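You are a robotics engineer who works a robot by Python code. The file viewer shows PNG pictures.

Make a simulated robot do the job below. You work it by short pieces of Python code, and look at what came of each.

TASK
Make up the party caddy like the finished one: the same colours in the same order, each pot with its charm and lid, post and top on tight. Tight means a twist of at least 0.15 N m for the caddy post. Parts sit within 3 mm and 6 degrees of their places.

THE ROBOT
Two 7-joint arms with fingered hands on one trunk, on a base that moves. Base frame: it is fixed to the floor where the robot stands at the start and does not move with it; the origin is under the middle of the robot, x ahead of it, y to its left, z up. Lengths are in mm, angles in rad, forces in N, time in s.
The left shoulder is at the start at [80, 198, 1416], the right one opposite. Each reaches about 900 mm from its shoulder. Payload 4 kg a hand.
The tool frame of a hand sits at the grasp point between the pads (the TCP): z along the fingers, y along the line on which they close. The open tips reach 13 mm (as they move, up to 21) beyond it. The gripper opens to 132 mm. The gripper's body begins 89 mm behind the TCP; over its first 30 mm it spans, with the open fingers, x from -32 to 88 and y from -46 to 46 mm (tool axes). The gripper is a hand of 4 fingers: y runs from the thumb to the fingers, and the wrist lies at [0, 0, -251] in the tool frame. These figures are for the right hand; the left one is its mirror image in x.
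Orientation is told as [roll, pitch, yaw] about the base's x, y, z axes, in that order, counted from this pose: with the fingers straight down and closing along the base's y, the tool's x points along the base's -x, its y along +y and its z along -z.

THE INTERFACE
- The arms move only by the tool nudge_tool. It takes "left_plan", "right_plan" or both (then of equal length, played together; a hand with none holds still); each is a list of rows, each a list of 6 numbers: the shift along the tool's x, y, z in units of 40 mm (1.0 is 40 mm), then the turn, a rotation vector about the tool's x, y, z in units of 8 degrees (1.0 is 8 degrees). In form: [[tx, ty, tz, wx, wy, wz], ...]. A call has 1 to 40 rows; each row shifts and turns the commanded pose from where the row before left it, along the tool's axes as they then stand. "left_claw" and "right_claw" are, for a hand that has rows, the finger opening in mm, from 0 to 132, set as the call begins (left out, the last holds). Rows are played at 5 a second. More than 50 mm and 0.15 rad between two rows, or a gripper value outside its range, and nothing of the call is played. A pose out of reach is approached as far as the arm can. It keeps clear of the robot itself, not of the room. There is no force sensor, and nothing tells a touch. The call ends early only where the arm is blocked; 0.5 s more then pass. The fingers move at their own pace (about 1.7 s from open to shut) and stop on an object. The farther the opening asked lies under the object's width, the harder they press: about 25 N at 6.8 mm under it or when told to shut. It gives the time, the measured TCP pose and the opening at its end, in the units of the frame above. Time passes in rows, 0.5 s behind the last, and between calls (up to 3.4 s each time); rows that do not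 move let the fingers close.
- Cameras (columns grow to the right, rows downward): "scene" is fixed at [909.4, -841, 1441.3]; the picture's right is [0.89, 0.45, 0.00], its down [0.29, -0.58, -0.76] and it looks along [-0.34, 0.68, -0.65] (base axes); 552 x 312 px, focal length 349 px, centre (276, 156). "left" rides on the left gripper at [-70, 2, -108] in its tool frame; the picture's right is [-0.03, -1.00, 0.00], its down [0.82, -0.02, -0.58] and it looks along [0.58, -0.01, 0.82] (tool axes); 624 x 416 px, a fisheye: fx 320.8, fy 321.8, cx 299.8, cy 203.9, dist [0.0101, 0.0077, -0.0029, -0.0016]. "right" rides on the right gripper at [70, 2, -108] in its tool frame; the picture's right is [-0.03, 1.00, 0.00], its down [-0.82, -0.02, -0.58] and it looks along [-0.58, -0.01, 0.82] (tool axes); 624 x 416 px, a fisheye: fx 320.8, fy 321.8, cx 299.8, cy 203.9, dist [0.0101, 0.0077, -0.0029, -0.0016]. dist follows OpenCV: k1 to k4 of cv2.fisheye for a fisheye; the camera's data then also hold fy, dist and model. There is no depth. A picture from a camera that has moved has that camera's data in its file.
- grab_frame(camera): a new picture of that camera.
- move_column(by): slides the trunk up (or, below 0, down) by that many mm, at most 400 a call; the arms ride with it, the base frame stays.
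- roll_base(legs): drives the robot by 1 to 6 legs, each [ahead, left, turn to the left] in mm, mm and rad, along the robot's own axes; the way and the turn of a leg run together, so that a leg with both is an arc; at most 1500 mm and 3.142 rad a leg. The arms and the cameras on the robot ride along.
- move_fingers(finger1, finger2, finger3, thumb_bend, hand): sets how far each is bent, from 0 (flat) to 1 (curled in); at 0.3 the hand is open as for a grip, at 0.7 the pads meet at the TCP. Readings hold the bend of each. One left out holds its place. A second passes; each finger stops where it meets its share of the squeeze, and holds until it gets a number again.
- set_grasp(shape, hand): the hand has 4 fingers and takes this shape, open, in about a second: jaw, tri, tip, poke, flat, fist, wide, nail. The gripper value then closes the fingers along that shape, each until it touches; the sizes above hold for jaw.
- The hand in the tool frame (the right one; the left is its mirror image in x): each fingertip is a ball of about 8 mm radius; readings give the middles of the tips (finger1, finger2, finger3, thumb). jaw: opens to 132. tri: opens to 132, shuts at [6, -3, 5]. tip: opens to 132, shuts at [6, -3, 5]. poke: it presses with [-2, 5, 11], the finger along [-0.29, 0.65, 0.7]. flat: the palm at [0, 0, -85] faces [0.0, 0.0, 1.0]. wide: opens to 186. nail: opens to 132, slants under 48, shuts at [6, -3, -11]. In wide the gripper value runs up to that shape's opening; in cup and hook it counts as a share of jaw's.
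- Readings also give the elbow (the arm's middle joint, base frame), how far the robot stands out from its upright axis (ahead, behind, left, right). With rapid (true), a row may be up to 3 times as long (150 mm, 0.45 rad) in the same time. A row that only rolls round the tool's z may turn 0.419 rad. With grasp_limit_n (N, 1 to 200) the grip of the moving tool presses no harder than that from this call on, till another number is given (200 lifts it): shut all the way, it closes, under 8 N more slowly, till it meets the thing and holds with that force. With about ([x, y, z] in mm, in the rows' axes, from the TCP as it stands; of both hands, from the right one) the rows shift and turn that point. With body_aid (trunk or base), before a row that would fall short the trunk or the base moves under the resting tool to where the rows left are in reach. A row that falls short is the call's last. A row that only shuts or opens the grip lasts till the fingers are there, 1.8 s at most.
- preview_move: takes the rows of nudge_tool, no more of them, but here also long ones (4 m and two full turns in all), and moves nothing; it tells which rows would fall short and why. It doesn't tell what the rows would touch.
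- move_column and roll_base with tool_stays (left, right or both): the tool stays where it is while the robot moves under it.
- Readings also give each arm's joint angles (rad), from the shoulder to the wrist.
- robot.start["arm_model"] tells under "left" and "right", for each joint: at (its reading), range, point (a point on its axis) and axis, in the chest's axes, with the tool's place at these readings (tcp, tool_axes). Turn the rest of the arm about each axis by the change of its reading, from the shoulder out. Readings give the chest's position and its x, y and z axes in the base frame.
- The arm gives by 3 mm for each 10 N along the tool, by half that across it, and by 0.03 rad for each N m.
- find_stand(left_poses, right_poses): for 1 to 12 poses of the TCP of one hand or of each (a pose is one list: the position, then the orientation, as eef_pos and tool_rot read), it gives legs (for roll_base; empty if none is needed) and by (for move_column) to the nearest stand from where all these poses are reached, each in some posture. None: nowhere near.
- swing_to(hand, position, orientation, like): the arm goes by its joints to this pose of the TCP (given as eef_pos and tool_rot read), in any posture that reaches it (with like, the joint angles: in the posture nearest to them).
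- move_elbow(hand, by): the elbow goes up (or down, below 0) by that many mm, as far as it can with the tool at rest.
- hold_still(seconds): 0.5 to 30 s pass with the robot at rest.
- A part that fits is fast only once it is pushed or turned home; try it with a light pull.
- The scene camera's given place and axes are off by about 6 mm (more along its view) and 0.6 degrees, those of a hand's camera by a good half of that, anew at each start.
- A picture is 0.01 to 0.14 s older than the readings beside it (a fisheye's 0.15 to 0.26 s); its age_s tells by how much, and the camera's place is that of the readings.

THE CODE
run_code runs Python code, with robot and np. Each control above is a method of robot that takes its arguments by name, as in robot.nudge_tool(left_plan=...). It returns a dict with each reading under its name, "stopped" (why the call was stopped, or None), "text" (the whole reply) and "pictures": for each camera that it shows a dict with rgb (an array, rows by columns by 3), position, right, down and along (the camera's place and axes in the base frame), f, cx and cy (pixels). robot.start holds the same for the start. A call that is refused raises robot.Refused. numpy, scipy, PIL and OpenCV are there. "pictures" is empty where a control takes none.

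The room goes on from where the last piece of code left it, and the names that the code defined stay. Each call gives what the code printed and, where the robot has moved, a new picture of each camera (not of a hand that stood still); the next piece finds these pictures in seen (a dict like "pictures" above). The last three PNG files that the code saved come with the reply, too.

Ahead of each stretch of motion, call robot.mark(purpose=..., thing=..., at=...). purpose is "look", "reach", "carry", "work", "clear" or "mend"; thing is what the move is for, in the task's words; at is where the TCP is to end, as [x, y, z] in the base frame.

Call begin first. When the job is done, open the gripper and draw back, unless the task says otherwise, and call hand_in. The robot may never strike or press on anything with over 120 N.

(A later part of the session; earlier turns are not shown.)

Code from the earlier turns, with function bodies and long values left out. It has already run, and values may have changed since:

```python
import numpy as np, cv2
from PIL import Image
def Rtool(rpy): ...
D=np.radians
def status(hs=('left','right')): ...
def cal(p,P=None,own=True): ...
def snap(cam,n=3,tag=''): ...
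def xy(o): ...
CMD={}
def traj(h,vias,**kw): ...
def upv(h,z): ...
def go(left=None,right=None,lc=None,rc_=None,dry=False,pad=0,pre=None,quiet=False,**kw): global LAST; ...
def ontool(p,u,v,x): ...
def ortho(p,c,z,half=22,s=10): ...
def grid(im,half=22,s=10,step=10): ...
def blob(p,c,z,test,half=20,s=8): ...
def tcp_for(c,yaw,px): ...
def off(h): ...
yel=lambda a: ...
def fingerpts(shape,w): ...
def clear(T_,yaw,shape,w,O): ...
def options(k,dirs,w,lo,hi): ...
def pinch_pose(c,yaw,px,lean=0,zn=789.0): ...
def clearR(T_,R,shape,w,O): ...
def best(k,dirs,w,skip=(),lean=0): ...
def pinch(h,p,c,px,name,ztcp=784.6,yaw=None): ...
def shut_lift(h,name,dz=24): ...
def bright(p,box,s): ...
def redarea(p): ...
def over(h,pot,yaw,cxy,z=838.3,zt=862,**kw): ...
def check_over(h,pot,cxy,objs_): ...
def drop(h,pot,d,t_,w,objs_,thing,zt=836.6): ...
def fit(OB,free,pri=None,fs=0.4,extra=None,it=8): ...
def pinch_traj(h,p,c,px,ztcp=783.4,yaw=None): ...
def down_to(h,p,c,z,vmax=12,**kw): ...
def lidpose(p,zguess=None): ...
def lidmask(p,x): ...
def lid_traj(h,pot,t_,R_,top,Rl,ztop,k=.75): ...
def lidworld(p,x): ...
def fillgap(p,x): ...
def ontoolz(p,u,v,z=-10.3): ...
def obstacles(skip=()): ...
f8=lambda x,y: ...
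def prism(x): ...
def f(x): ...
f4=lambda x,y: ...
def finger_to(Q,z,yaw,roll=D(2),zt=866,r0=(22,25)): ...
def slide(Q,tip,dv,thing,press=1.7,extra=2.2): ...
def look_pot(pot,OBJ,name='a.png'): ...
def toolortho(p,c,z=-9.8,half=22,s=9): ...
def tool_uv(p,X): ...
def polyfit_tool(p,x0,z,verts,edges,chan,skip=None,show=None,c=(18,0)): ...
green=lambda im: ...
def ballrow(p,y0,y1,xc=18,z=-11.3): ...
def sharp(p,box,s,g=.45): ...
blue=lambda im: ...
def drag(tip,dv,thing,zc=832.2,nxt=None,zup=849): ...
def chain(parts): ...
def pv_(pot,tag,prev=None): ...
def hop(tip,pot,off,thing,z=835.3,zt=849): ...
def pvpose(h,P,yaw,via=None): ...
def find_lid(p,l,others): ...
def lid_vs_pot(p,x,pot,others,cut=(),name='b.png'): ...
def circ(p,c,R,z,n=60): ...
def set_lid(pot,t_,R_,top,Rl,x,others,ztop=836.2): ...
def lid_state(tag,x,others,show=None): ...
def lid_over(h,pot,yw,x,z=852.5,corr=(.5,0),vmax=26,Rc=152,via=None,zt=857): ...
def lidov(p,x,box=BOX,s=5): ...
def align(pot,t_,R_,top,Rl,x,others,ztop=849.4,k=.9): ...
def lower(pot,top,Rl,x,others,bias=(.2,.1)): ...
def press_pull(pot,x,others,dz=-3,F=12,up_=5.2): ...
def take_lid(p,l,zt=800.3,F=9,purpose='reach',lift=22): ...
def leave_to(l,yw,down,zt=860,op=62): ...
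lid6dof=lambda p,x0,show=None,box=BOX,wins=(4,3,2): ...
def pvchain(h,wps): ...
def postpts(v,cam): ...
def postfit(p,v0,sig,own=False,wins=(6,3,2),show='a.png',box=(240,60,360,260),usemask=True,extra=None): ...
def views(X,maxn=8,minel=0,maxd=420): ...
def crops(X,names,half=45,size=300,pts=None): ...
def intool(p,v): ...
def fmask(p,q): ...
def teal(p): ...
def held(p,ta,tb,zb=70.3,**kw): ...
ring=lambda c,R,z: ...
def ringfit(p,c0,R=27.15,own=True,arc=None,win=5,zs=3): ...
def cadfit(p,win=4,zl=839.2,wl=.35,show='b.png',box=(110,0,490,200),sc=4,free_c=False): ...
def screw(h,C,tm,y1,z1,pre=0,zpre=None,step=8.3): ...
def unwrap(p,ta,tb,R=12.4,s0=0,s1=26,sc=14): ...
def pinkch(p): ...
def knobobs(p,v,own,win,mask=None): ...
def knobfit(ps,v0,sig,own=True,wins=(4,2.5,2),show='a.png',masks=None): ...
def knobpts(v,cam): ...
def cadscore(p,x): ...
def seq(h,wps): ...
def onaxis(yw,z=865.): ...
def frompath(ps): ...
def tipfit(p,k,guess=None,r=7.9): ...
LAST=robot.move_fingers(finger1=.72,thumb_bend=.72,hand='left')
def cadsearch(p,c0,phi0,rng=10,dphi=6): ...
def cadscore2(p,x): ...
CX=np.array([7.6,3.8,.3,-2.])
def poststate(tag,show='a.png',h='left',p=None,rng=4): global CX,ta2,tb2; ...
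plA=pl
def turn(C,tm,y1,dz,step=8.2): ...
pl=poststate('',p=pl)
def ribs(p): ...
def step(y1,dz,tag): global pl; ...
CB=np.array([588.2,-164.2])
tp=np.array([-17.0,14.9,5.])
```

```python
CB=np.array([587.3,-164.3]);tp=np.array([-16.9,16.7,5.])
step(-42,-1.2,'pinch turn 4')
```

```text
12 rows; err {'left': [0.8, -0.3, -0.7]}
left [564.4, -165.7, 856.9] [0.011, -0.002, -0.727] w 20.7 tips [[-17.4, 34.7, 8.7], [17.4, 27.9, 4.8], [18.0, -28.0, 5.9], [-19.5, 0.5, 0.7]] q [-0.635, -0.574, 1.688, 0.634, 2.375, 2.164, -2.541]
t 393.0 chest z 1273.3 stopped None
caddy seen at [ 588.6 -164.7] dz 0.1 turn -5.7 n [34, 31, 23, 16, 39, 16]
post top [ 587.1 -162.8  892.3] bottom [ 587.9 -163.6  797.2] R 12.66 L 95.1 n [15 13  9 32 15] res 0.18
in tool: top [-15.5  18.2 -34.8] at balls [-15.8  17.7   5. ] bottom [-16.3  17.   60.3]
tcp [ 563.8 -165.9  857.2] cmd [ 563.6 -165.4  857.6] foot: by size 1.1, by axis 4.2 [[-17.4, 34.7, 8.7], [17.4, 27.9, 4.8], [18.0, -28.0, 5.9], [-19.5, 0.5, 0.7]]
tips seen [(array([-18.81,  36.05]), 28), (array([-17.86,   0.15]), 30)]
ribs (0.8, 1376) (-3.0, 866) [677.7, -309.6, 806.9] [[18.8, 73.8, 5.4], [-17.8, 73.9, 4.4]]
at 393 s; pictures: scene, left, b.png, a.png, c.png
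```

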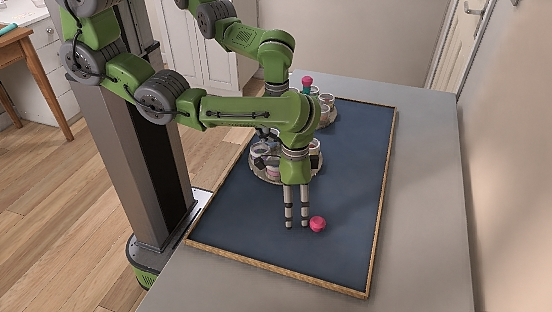

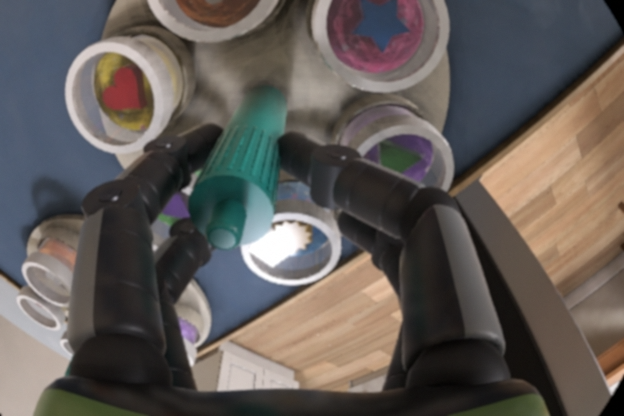

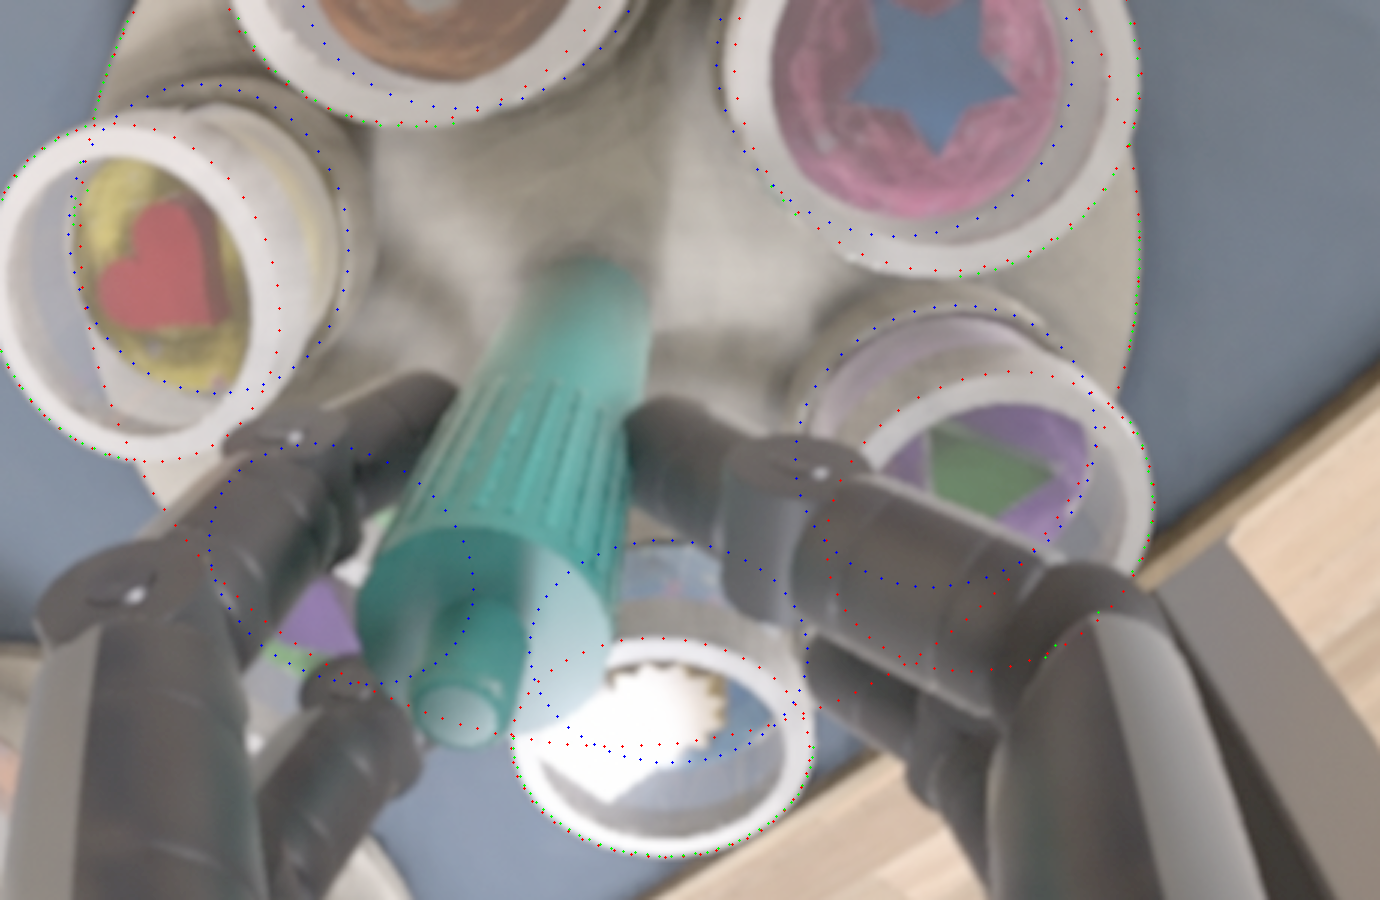

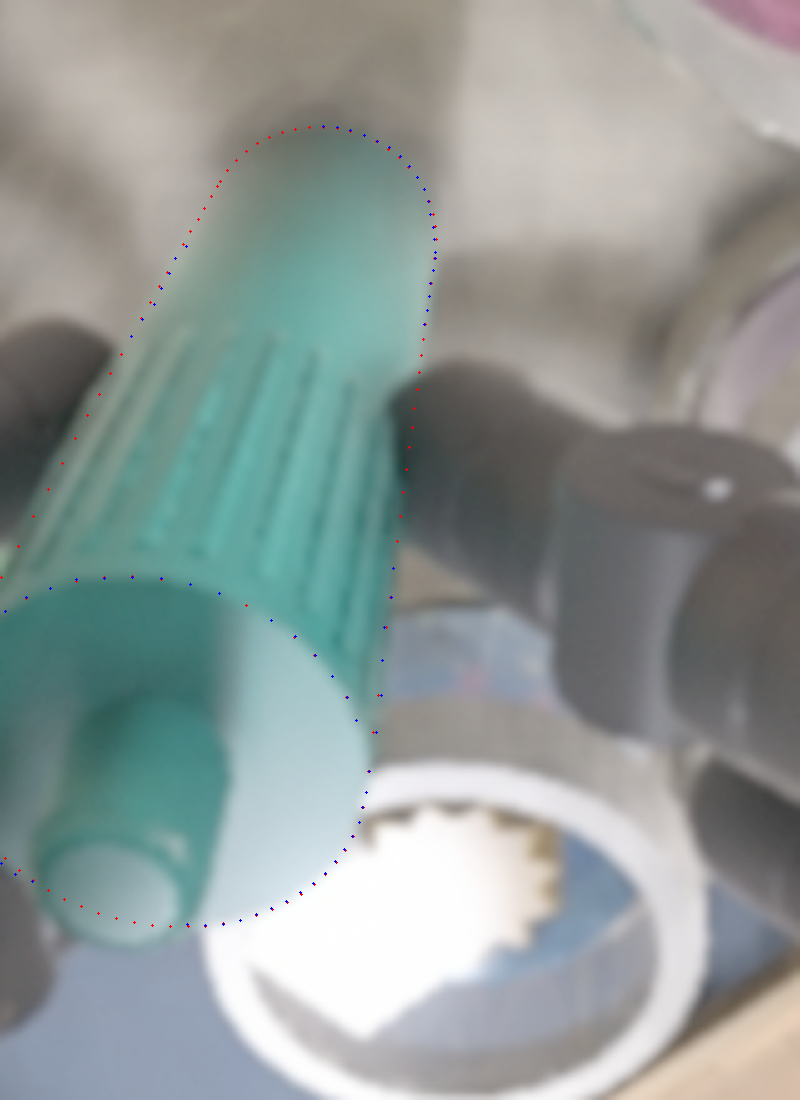

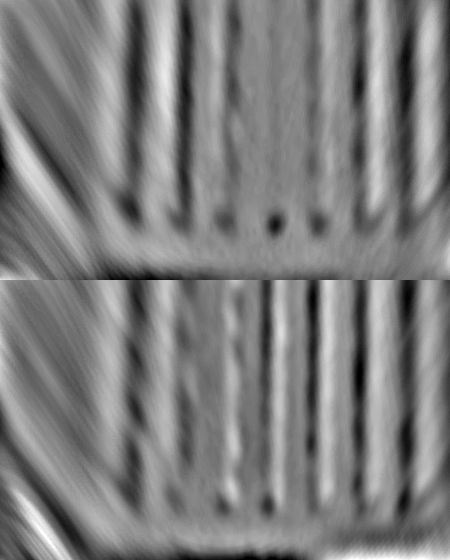

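```python
def windback(C,tnew,y1=288,z=862.,op=62):
    P0,e0=CMD['left'];Pc=np.r_[C,z];ps=[(P0,e0)]*3+[(P0+(Pc-P0)*u,e0) for u in(.3,.75,1)]
    n=int(np.ceil((D(y1)-e0[2])/.41+.8));w=np.r_[.6,np.ones(n-2),.6];w=np.cumsum(w)/w.sum()
    ps+=[(Pc,np.array([0,0,e0[2]+(D(y1)-e0[2])*u])) for u in w]
    P1=np.r_[C-(Rtool([0,0,D(y1)])@tnew)[:2],z];ps+=[(Pc+(P1-Pc)*u,np.array([0,0,D(y1)])) for u in(.35,.8,1)]
    robot.mark(purpose='reach',thing='post',at=[float(v_) for v_ in P1]);go(left=frompath(ps),lc=op,pad=1)
CB=np.array([588.3,-164.3]);tp=np.array([-18.,0,5.])
windback(CB,tp)
ta2=np.array([-17,0,-30.5]);tb2=np.array([-17,0,64.6])
pl=poststate('regrip 2');print(ribs(pl))
```

```text
23 rows; err {'left': [-0.7, 0.1, -3.2]}
left [582.0, -147.1, 858.8] [0.0, 0.002, -1.254] w 62.1 tips [[-17.6, 39.4, 4.6], [18.2, 39.4, 5.2], [17.2, -39.1, 5.7], [-18.2, -39.0, 4.7]] q [-0.565, -0.229, 0.974, 1.286, 1.944, 2.752, 2.704]
t 399.0 chest z 1270.9 stopped None
caddy seen at [ 587.1 -161.2] dz -0.8 turn -3.2 n [48, 7, 39, 15, 32, 18, 27]
post top [ 587.  -161.2  887.6] bottom [ 586.3 -159.1  792.5] R 12.66 L 95.1 n [16 24 14  8  4] res 0.27
in tool: top [-14.4  -0.3 -28. ] at balls [-13.7  -0.3   5. ] bottom [-12.4  -0.3  67. ]
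tcp [ 582.7 -147.4  859.6] cmd [ 582.7 -147.2  862. ] foot: by size -2.7, by axis -2.6 [[-17.6, 39.4, 4.6], [18.2, 39.4, 5.2], [17.2, -39.1, 5.7], [-18.2, -39.0, 4.7]]
tips seen [(array([-18.62,  39.45]), 33), (array([-17.83, -39.33]), 31)]
(-2.9, 3182)
at 399 s; pictures: scene, left, b.png, a.png
```

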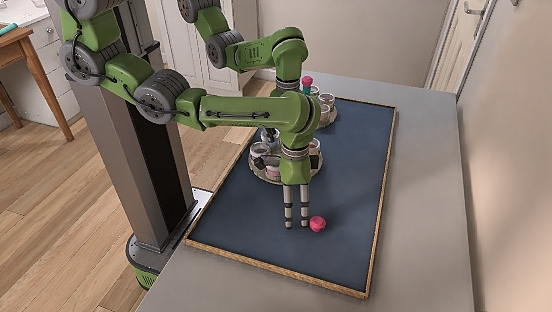

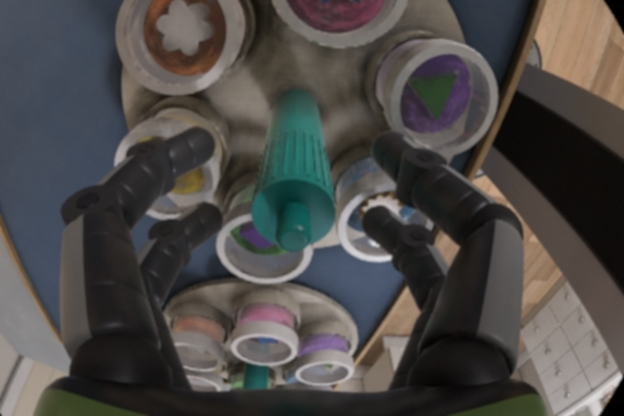

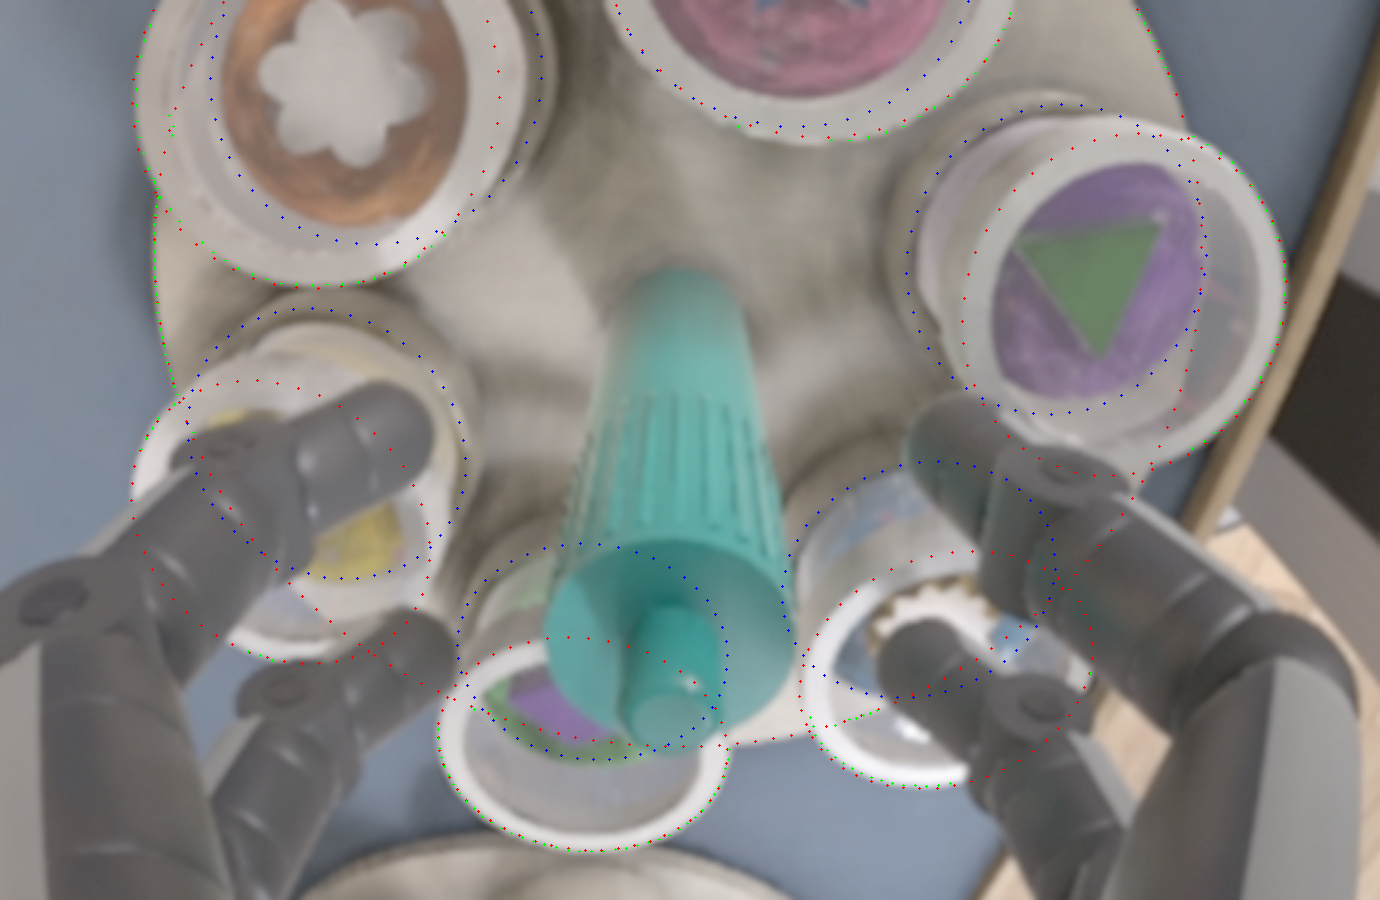

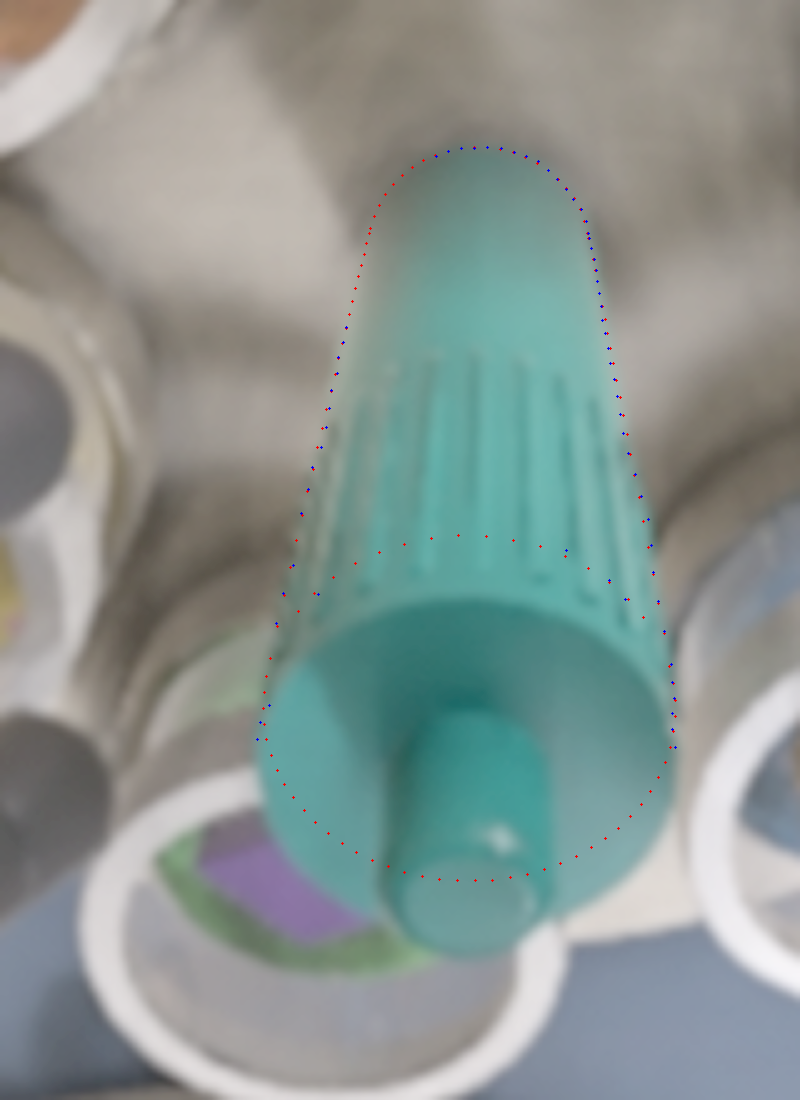

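```python
def poststate(tag,show='a.png',h='left',p=None,rng=4,foot=2.):
    global ta2,tb2,CX
    p=snap(h,4,tag) if p is None else p
    cadsearch(p,CX[:2],CX[3]-2,rng,8);x=cadfit(p,show='b.png',box=(70,0,530,300),sc=3);CX=x.copy();p['_cx']=x;Cc=xy('cad')+x[:2];zp=796+x[2]
    cam=cal(p,own=False)['position'];u=(Cc-cam[:2])/np.linalg.norm(Cc-cam[:2])
    v=postfit(p,[*(Cc+u),zp+foot+95.1,0,0,12.66,95.1],[5,5,5,5,5,.01,.05],box=(200,60,360,280),show=show,wins=(7,3,2));ta2,tb2=intool(p,v);p['_post']=(ta2,tb2);p['_v']=v
    T_=v[:3];dvec=T_-cam;k=((Cc-cam[:2])@u)/(dvec[:2]@u)
    print('tcp',np.round(p['t'],1),'cmd',np.round(CMD[h][0],1),'foot: by size %.1f, by axis %.1f'%(T_[2]-95.1-zp,cam[2]+k*dvec[2]-95.1-zp),p['r'][h+'_fingertips'])
    try: print('tips seen',[tipfit(p,k) for k in (0,3)])
    except Exception as e: print(e)
    return p
pl=poststate('',p=pl);print(ribs(pl))
```

```text
caddy seen at [ 587.1 -161.2] dz -0.8 turn -3.2 n [48, 7, 39, 15, 32, 18, 27]
post top [ 586.5 -159.7  891.5] bottom [ 586.8 -160.1  796.4] R 12.66 L 95.1 n [16 24 15 34 14] res 0.21
in tool: top [-12.8  -0.2 -31.9] at balls [-13.1  -0.2   5. ] bottom [-13.5  -0.2  63.2]
tcp [ 582.7 -147.4  859.6] cmd [ 582.7 -147.2  862. ] foot: by size 1.2, by axis 3.4 [[-17.6, 39.4, 4.6], [18.2, 39.4, 5.2], [17.2, -39.1, 5.7], [-18.2, -39.0, 4.7]]
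tips seen [(array([-18.62,  39.45]), 33), (array([-17.83, -39.33]), 31)]
(-0.5, 661)
at 399 s; pictures: b.png, a.png
```

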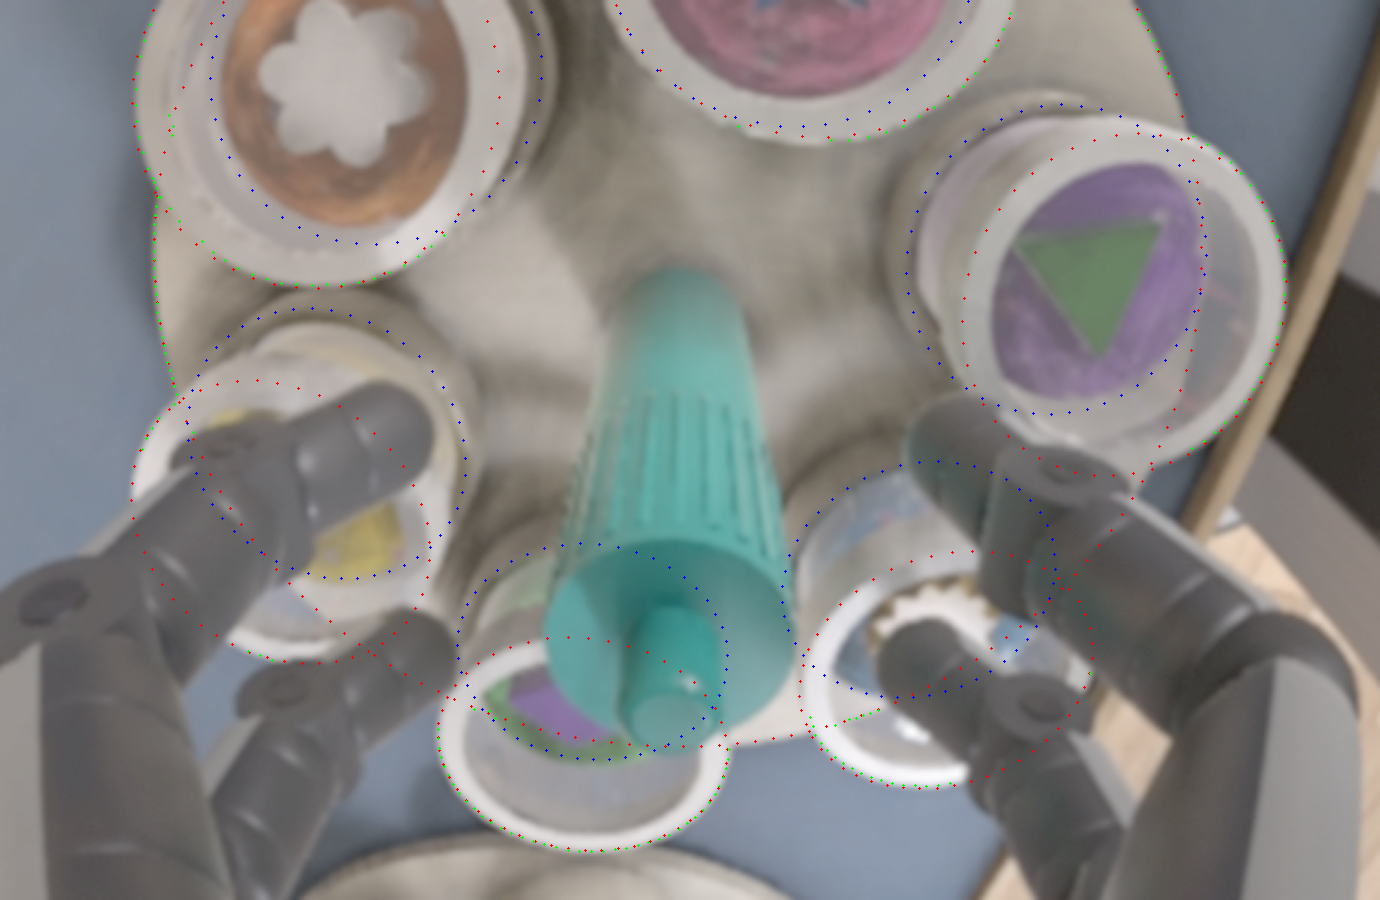

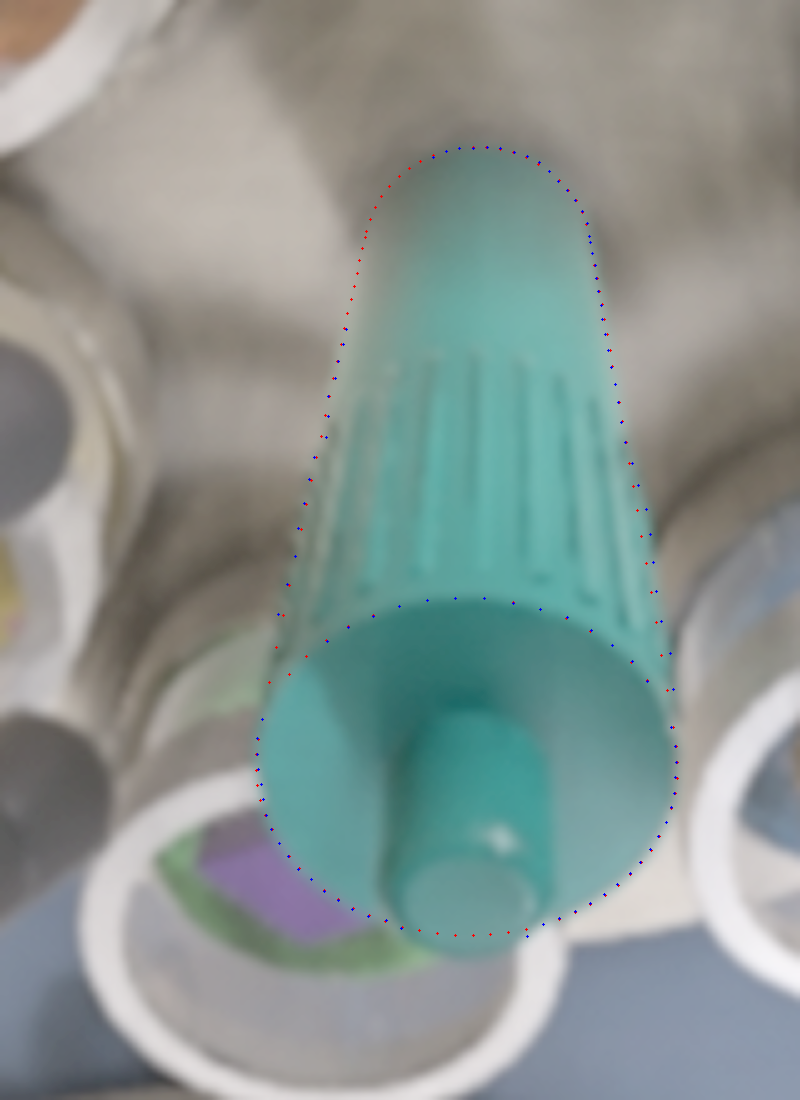

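```python
CB=np.array([587.0,-160.6]);tp=np.array([-18.,0,5.])
P1=np.r_[CB-(Rtool([0,0,D(288)])@tp)[:2],863.]
robot.mark(purpose='reach',thing='post',at=[float(v_) for v_ in P1])
go(left=traj('left',[P1],vmax=3,acc=3),lc=36,quiet=True)
LAST=robot.move_fingers(finger1=.72,thumb_bend=.64,hand='left');status();print(LAST['left_bend'])
pl=poststate('post pinched 2');print(ribs(pl))
```

```text
left [582.4, -145.4, 860.6] [0.0, 0.001, -1.255] w 20.6 tips [[-18.2, 18.3, 8.2], [18.4, 25.6, 5.0], [18.2, -25.9, 5.1], [-18.4, -18.7, 5.0]] q [-0.56, -0.241, 0.984, 1.29, 1.939, 2.758, 2.693]
right [677.5, -309.5, 806.5] [0.008, 0.002, 0.551] w 131.2 tips [[17.5, 73.9, 4.4], [-17.8, 73.9, 4.4], [-17.5, -74.1, 5.1], [17.4, -75.1, 5.3]] q [-0.028, -0.339, 1.269, 0.815, 2.388, 2.178, 0.41]
t 401.2 chest z 1270.9 stopped None
[0.63, 0.59, 0.59, 0.63]
caddy seen at [ 588.1 -164.3] dz -1.3 turn -3.3 n [40, 9, 30, 11, 30, 41]
post top [ 587.6 -162.7  890.9] bottom [ 587.8 -163.3  795.8] R 12.66 L 95.1 n [16 16  7 37 15] res 0.18
in tool: top [-18.3   0.  -30.8] at balls [-18.5  -0.    5. ] bottom [-19.   -0.1  64.3]
tcp [ 581.9 -145.3  860.1] cmd [ 581.4 -143.5  863. ] foot: by size 1.0, by axis 3.5 [[-18.2, 18.3, 8.2], [18.4, 25.6, 5.0], [18.2, -25.9, 5.1], [-18.4, -18.7, 5.0]]
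tips seen [(array([-17.88,  19.81]), 27), (array([-18.14, -18.11]), 25)]
(0.8, 1374)
at 401 s; pictures: scene, left, b.png, a.png
```

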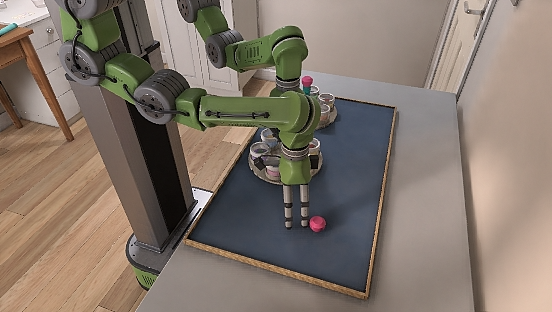

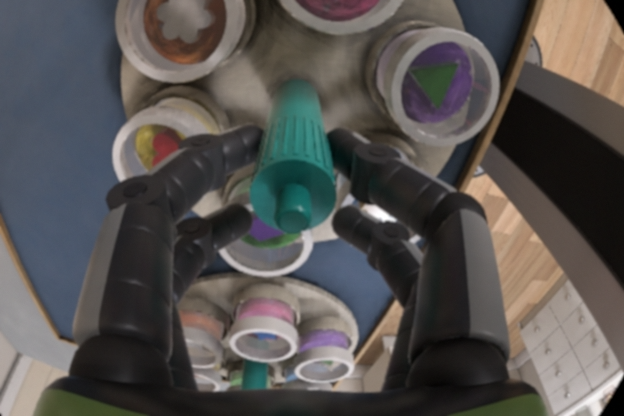

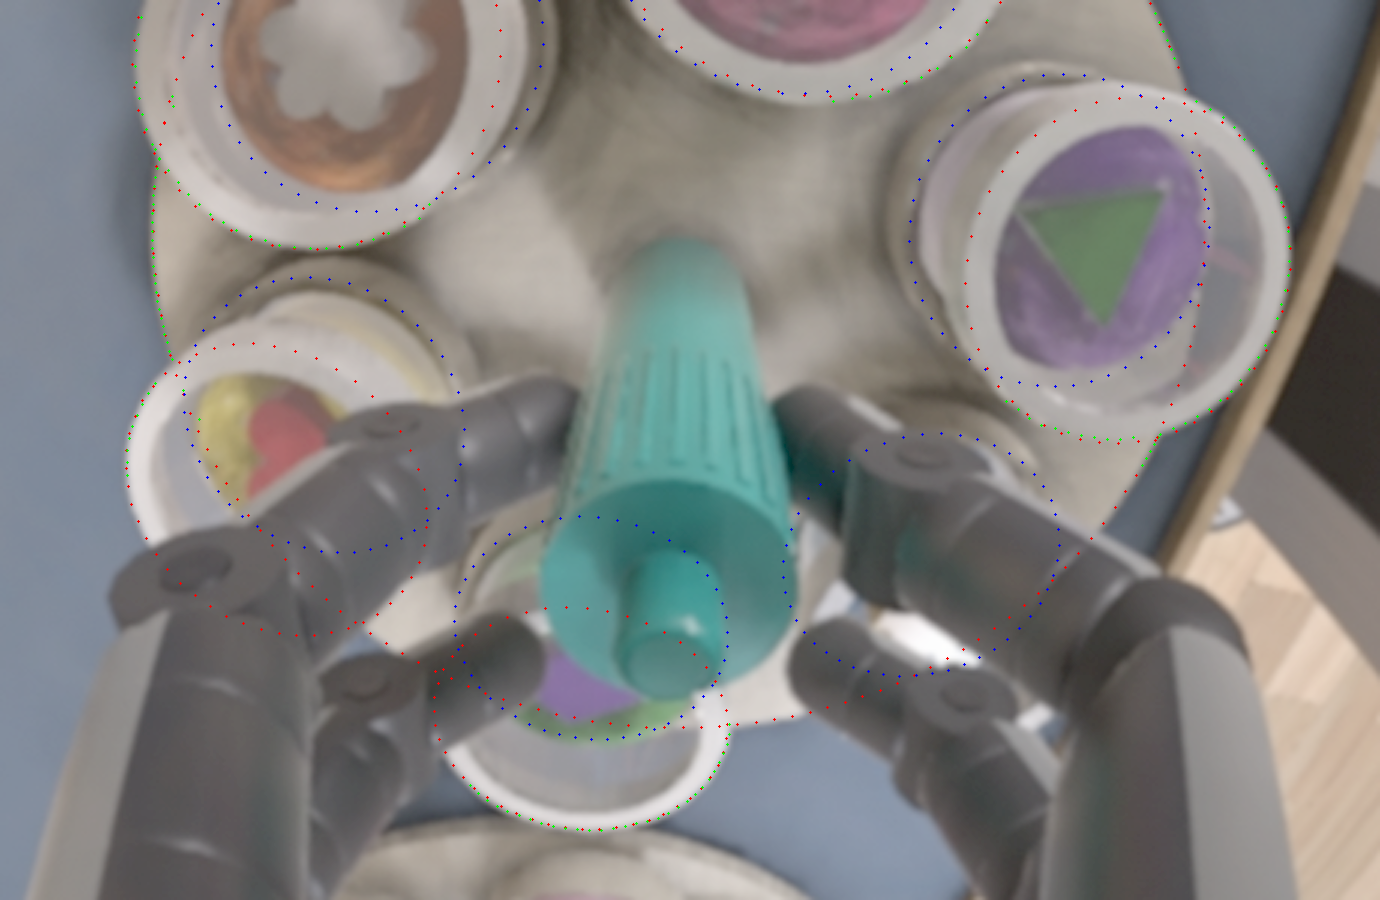

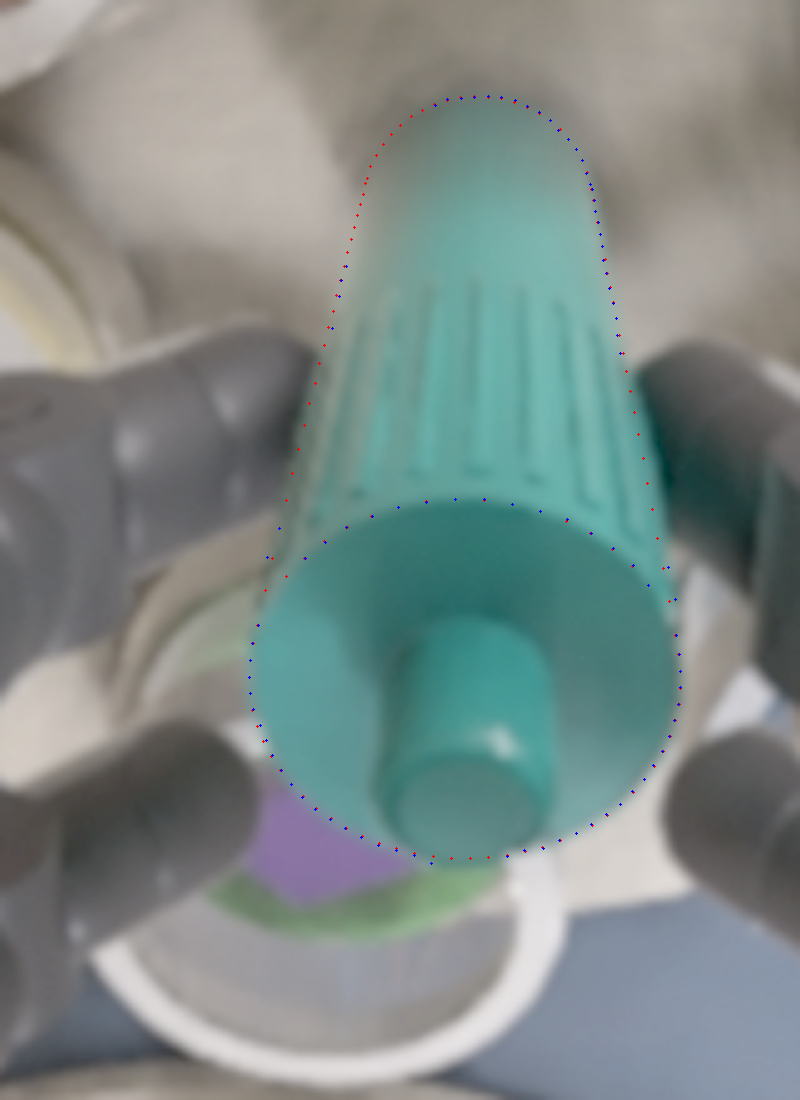

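```python
CB=np.array([588.2,-164.0]);tp=np.array([-18.8,0,5.])
step(175.5,-1.0,'pinch turn 5')
```

```text
15 rows; err {'left': [0.3, -0.2, -2.7]}
left [607.2, -165.7, 859.3] [0.001, -0.004, 3.065] w 21.2 tips [[-18.2, 18.3, 8.2], [18.4, 25.6, 5.0], [18.2, -25.9, 5.1], [-18.8, -18.3, 4.8]] q [-0.576, -0.237, 1.227, 0.906, 2.208, 2.436, 1.014]
t 404.4 chest z 1274.3 stopped None
caddy seen at [ 587.3 -164.7] dz 0.1 turn -6.7 n [38, 16, 26, 19, 23, 16, 18]
post top [ 588.9 -164.4  891.9] bottom [ 588.3 -164.7  796.8] R 12.66 L 95.1 n [24 15 16 40 16] res 0.16
in tool: top [-18.5  -0.2 -31.8] at balls [-18.6  -0.1   5. ] bottom [-18.8   0.   63.3]
tcp [ 607.2 -166.   860. ] cmd [ 606.9 -165.5  862. ] foot: by size 0.7, by axis 3.1 [[-18.2, 18.3, 8.2], [18.4, 25.6, 5.0], [18.2, -25.9, 5.1], [-18.8, -18.3, 4.8]]
tips seen [(array([-18.06,  19.75]), 23), (array([-19.28, -20.1 ]), 18)]
ribs (0.8, 1374) (-0.2, 1171) [677.7, -309.5, 806.6] [[17.5, 73.9, 4.4], [-17.8, 73.9, 4.4]]
at 404 s; pictures: scene, left, b.png, a.png, c.png
```

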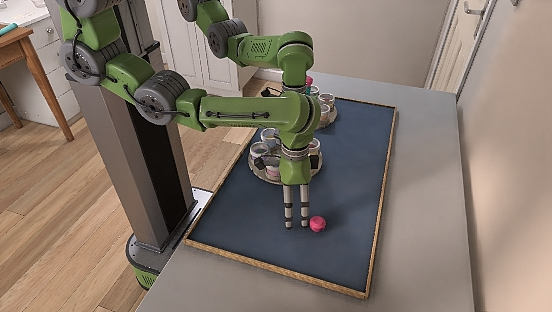

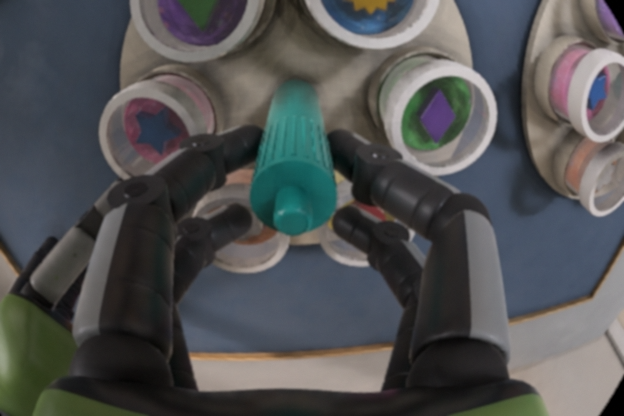

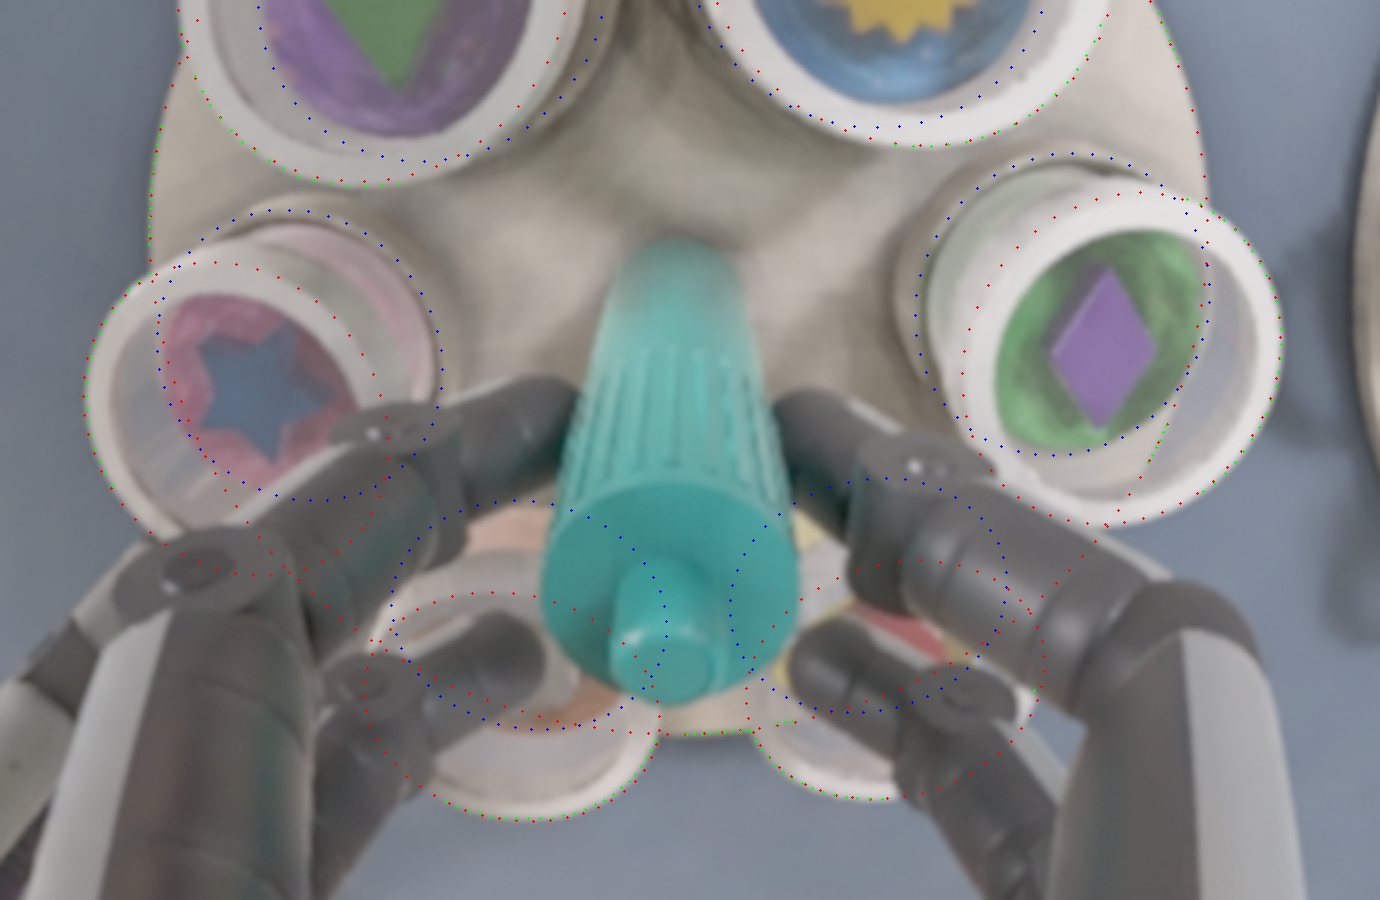

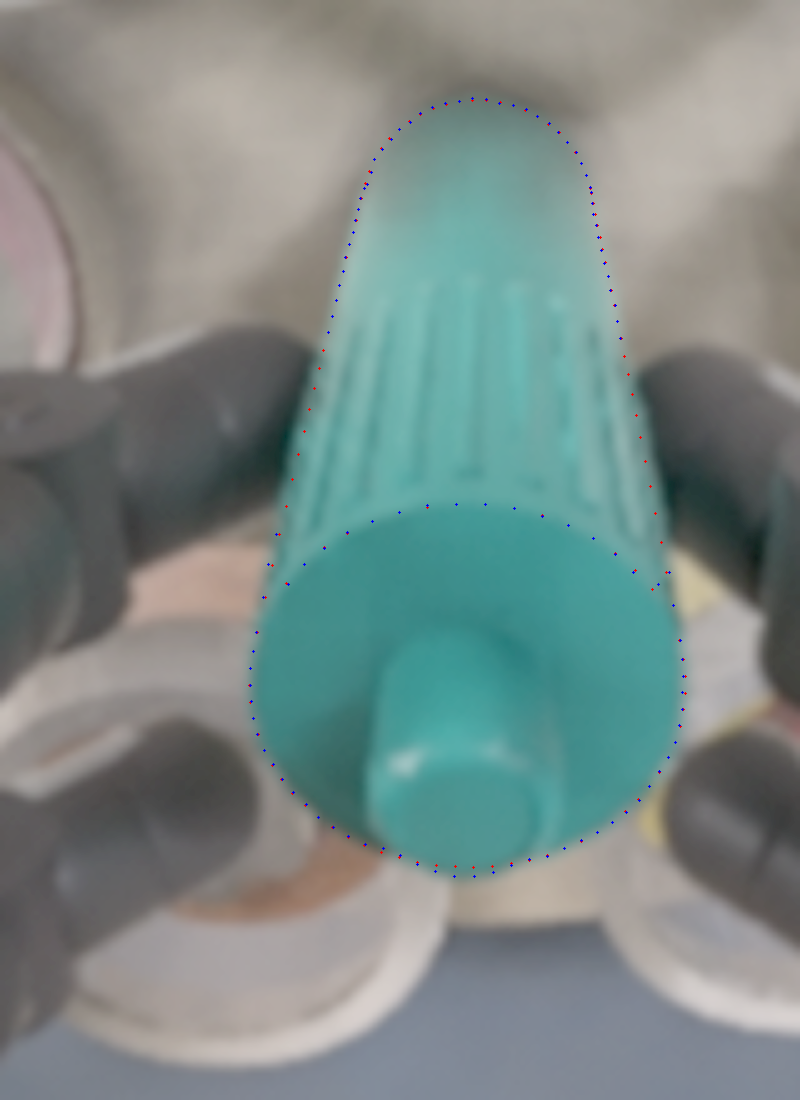

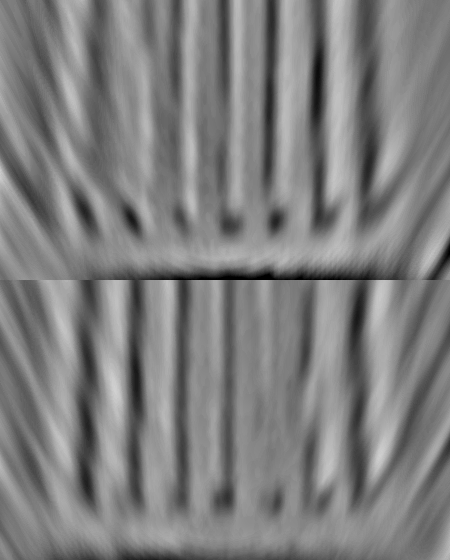

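```python
def flow(a,b,box=(505,40,600,170)):
    x0,y0,x1,y1=box;f=lambda p:(lambda g:(g-cv2.GaussianBlur(g,(0,0),6)).astype(np.float32))(np.log(p['rgb'][y0:y1,x0:x1].astype(float).mean(2)+10))
    (dx,dy),r=cv2.phaseCorrelate(f(a),f(b),cv2.createHanningWindow((x1-x0,y1-y0),cv2.CV_32F));return round(dx,1),round(dy,1),round(r,2)
prA=snap('right',3,'hold a');_step=step
def step(y1,dz,tag):
    global prA
    _step(y1,dz,tag);b=snap('right',3,'hold '+tag);print('right camera: caddy moved px',flow(prA,b));prA=b
step(63,-.8,'pinch turn 6')
```

```text
15 rows; err {'left': [-0.8, -0.0, -1.2]}
left [578.9, -180.8, 860.0] [0.005, -0.008, 1.096] w 21.4 tips [[-18.2, 19.5, 8.0], [18.4, 25.6, 5.0], [18.2, -25.9, 5.1], [-18.2, -17.1, 3.9]] q [-0.646, -0.394, 1.473, 0.731, 2.304, 2.286, -0.787]
t 407.9 chest z 1275.9 stopped None
caddy seen at [ 587.  -162.7] dz 0.3 turn -4.1 n [53, 26, 23, 23, 20, 20, 21]
post top [ 586.4 -163.7  892. ] bottom [ 586.3 -163.3  796.9] R 12.66 L 95.1 n [12  9 16 40 10] res 0.20
in tool: top [-18.4   1.1 -32.3] at balls [-18.3   1.    5. ] bottom [-18.    0.8  62.8]
tcp [ 578.9 -180.3  859.6] cmd [ 579.7 -180.8  861.2] foot: by size 0.7, by axis 2.3 [[-18.2, 19.5, 8.0], [18.4, 25.6, 5.0], [18.2, -25.9, 5.1], [-18.2, -17.1, 3.9]]
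tips seen [(array([-18.24,  19.47]), 25), (array([-18.47, -18.43]), 25)]
ribs (-0.2, 1171) (-1.2, 1316) [677.4, -309.4, 806.7] [[17.3, 73.6, 5.5], [-17.8, 73.9, 4.4]]
right camera: caddy moved px (-0.4, 1.0, 0.78)
at 408 s; pictures: scene, left, b.png, a.png, c.png
```

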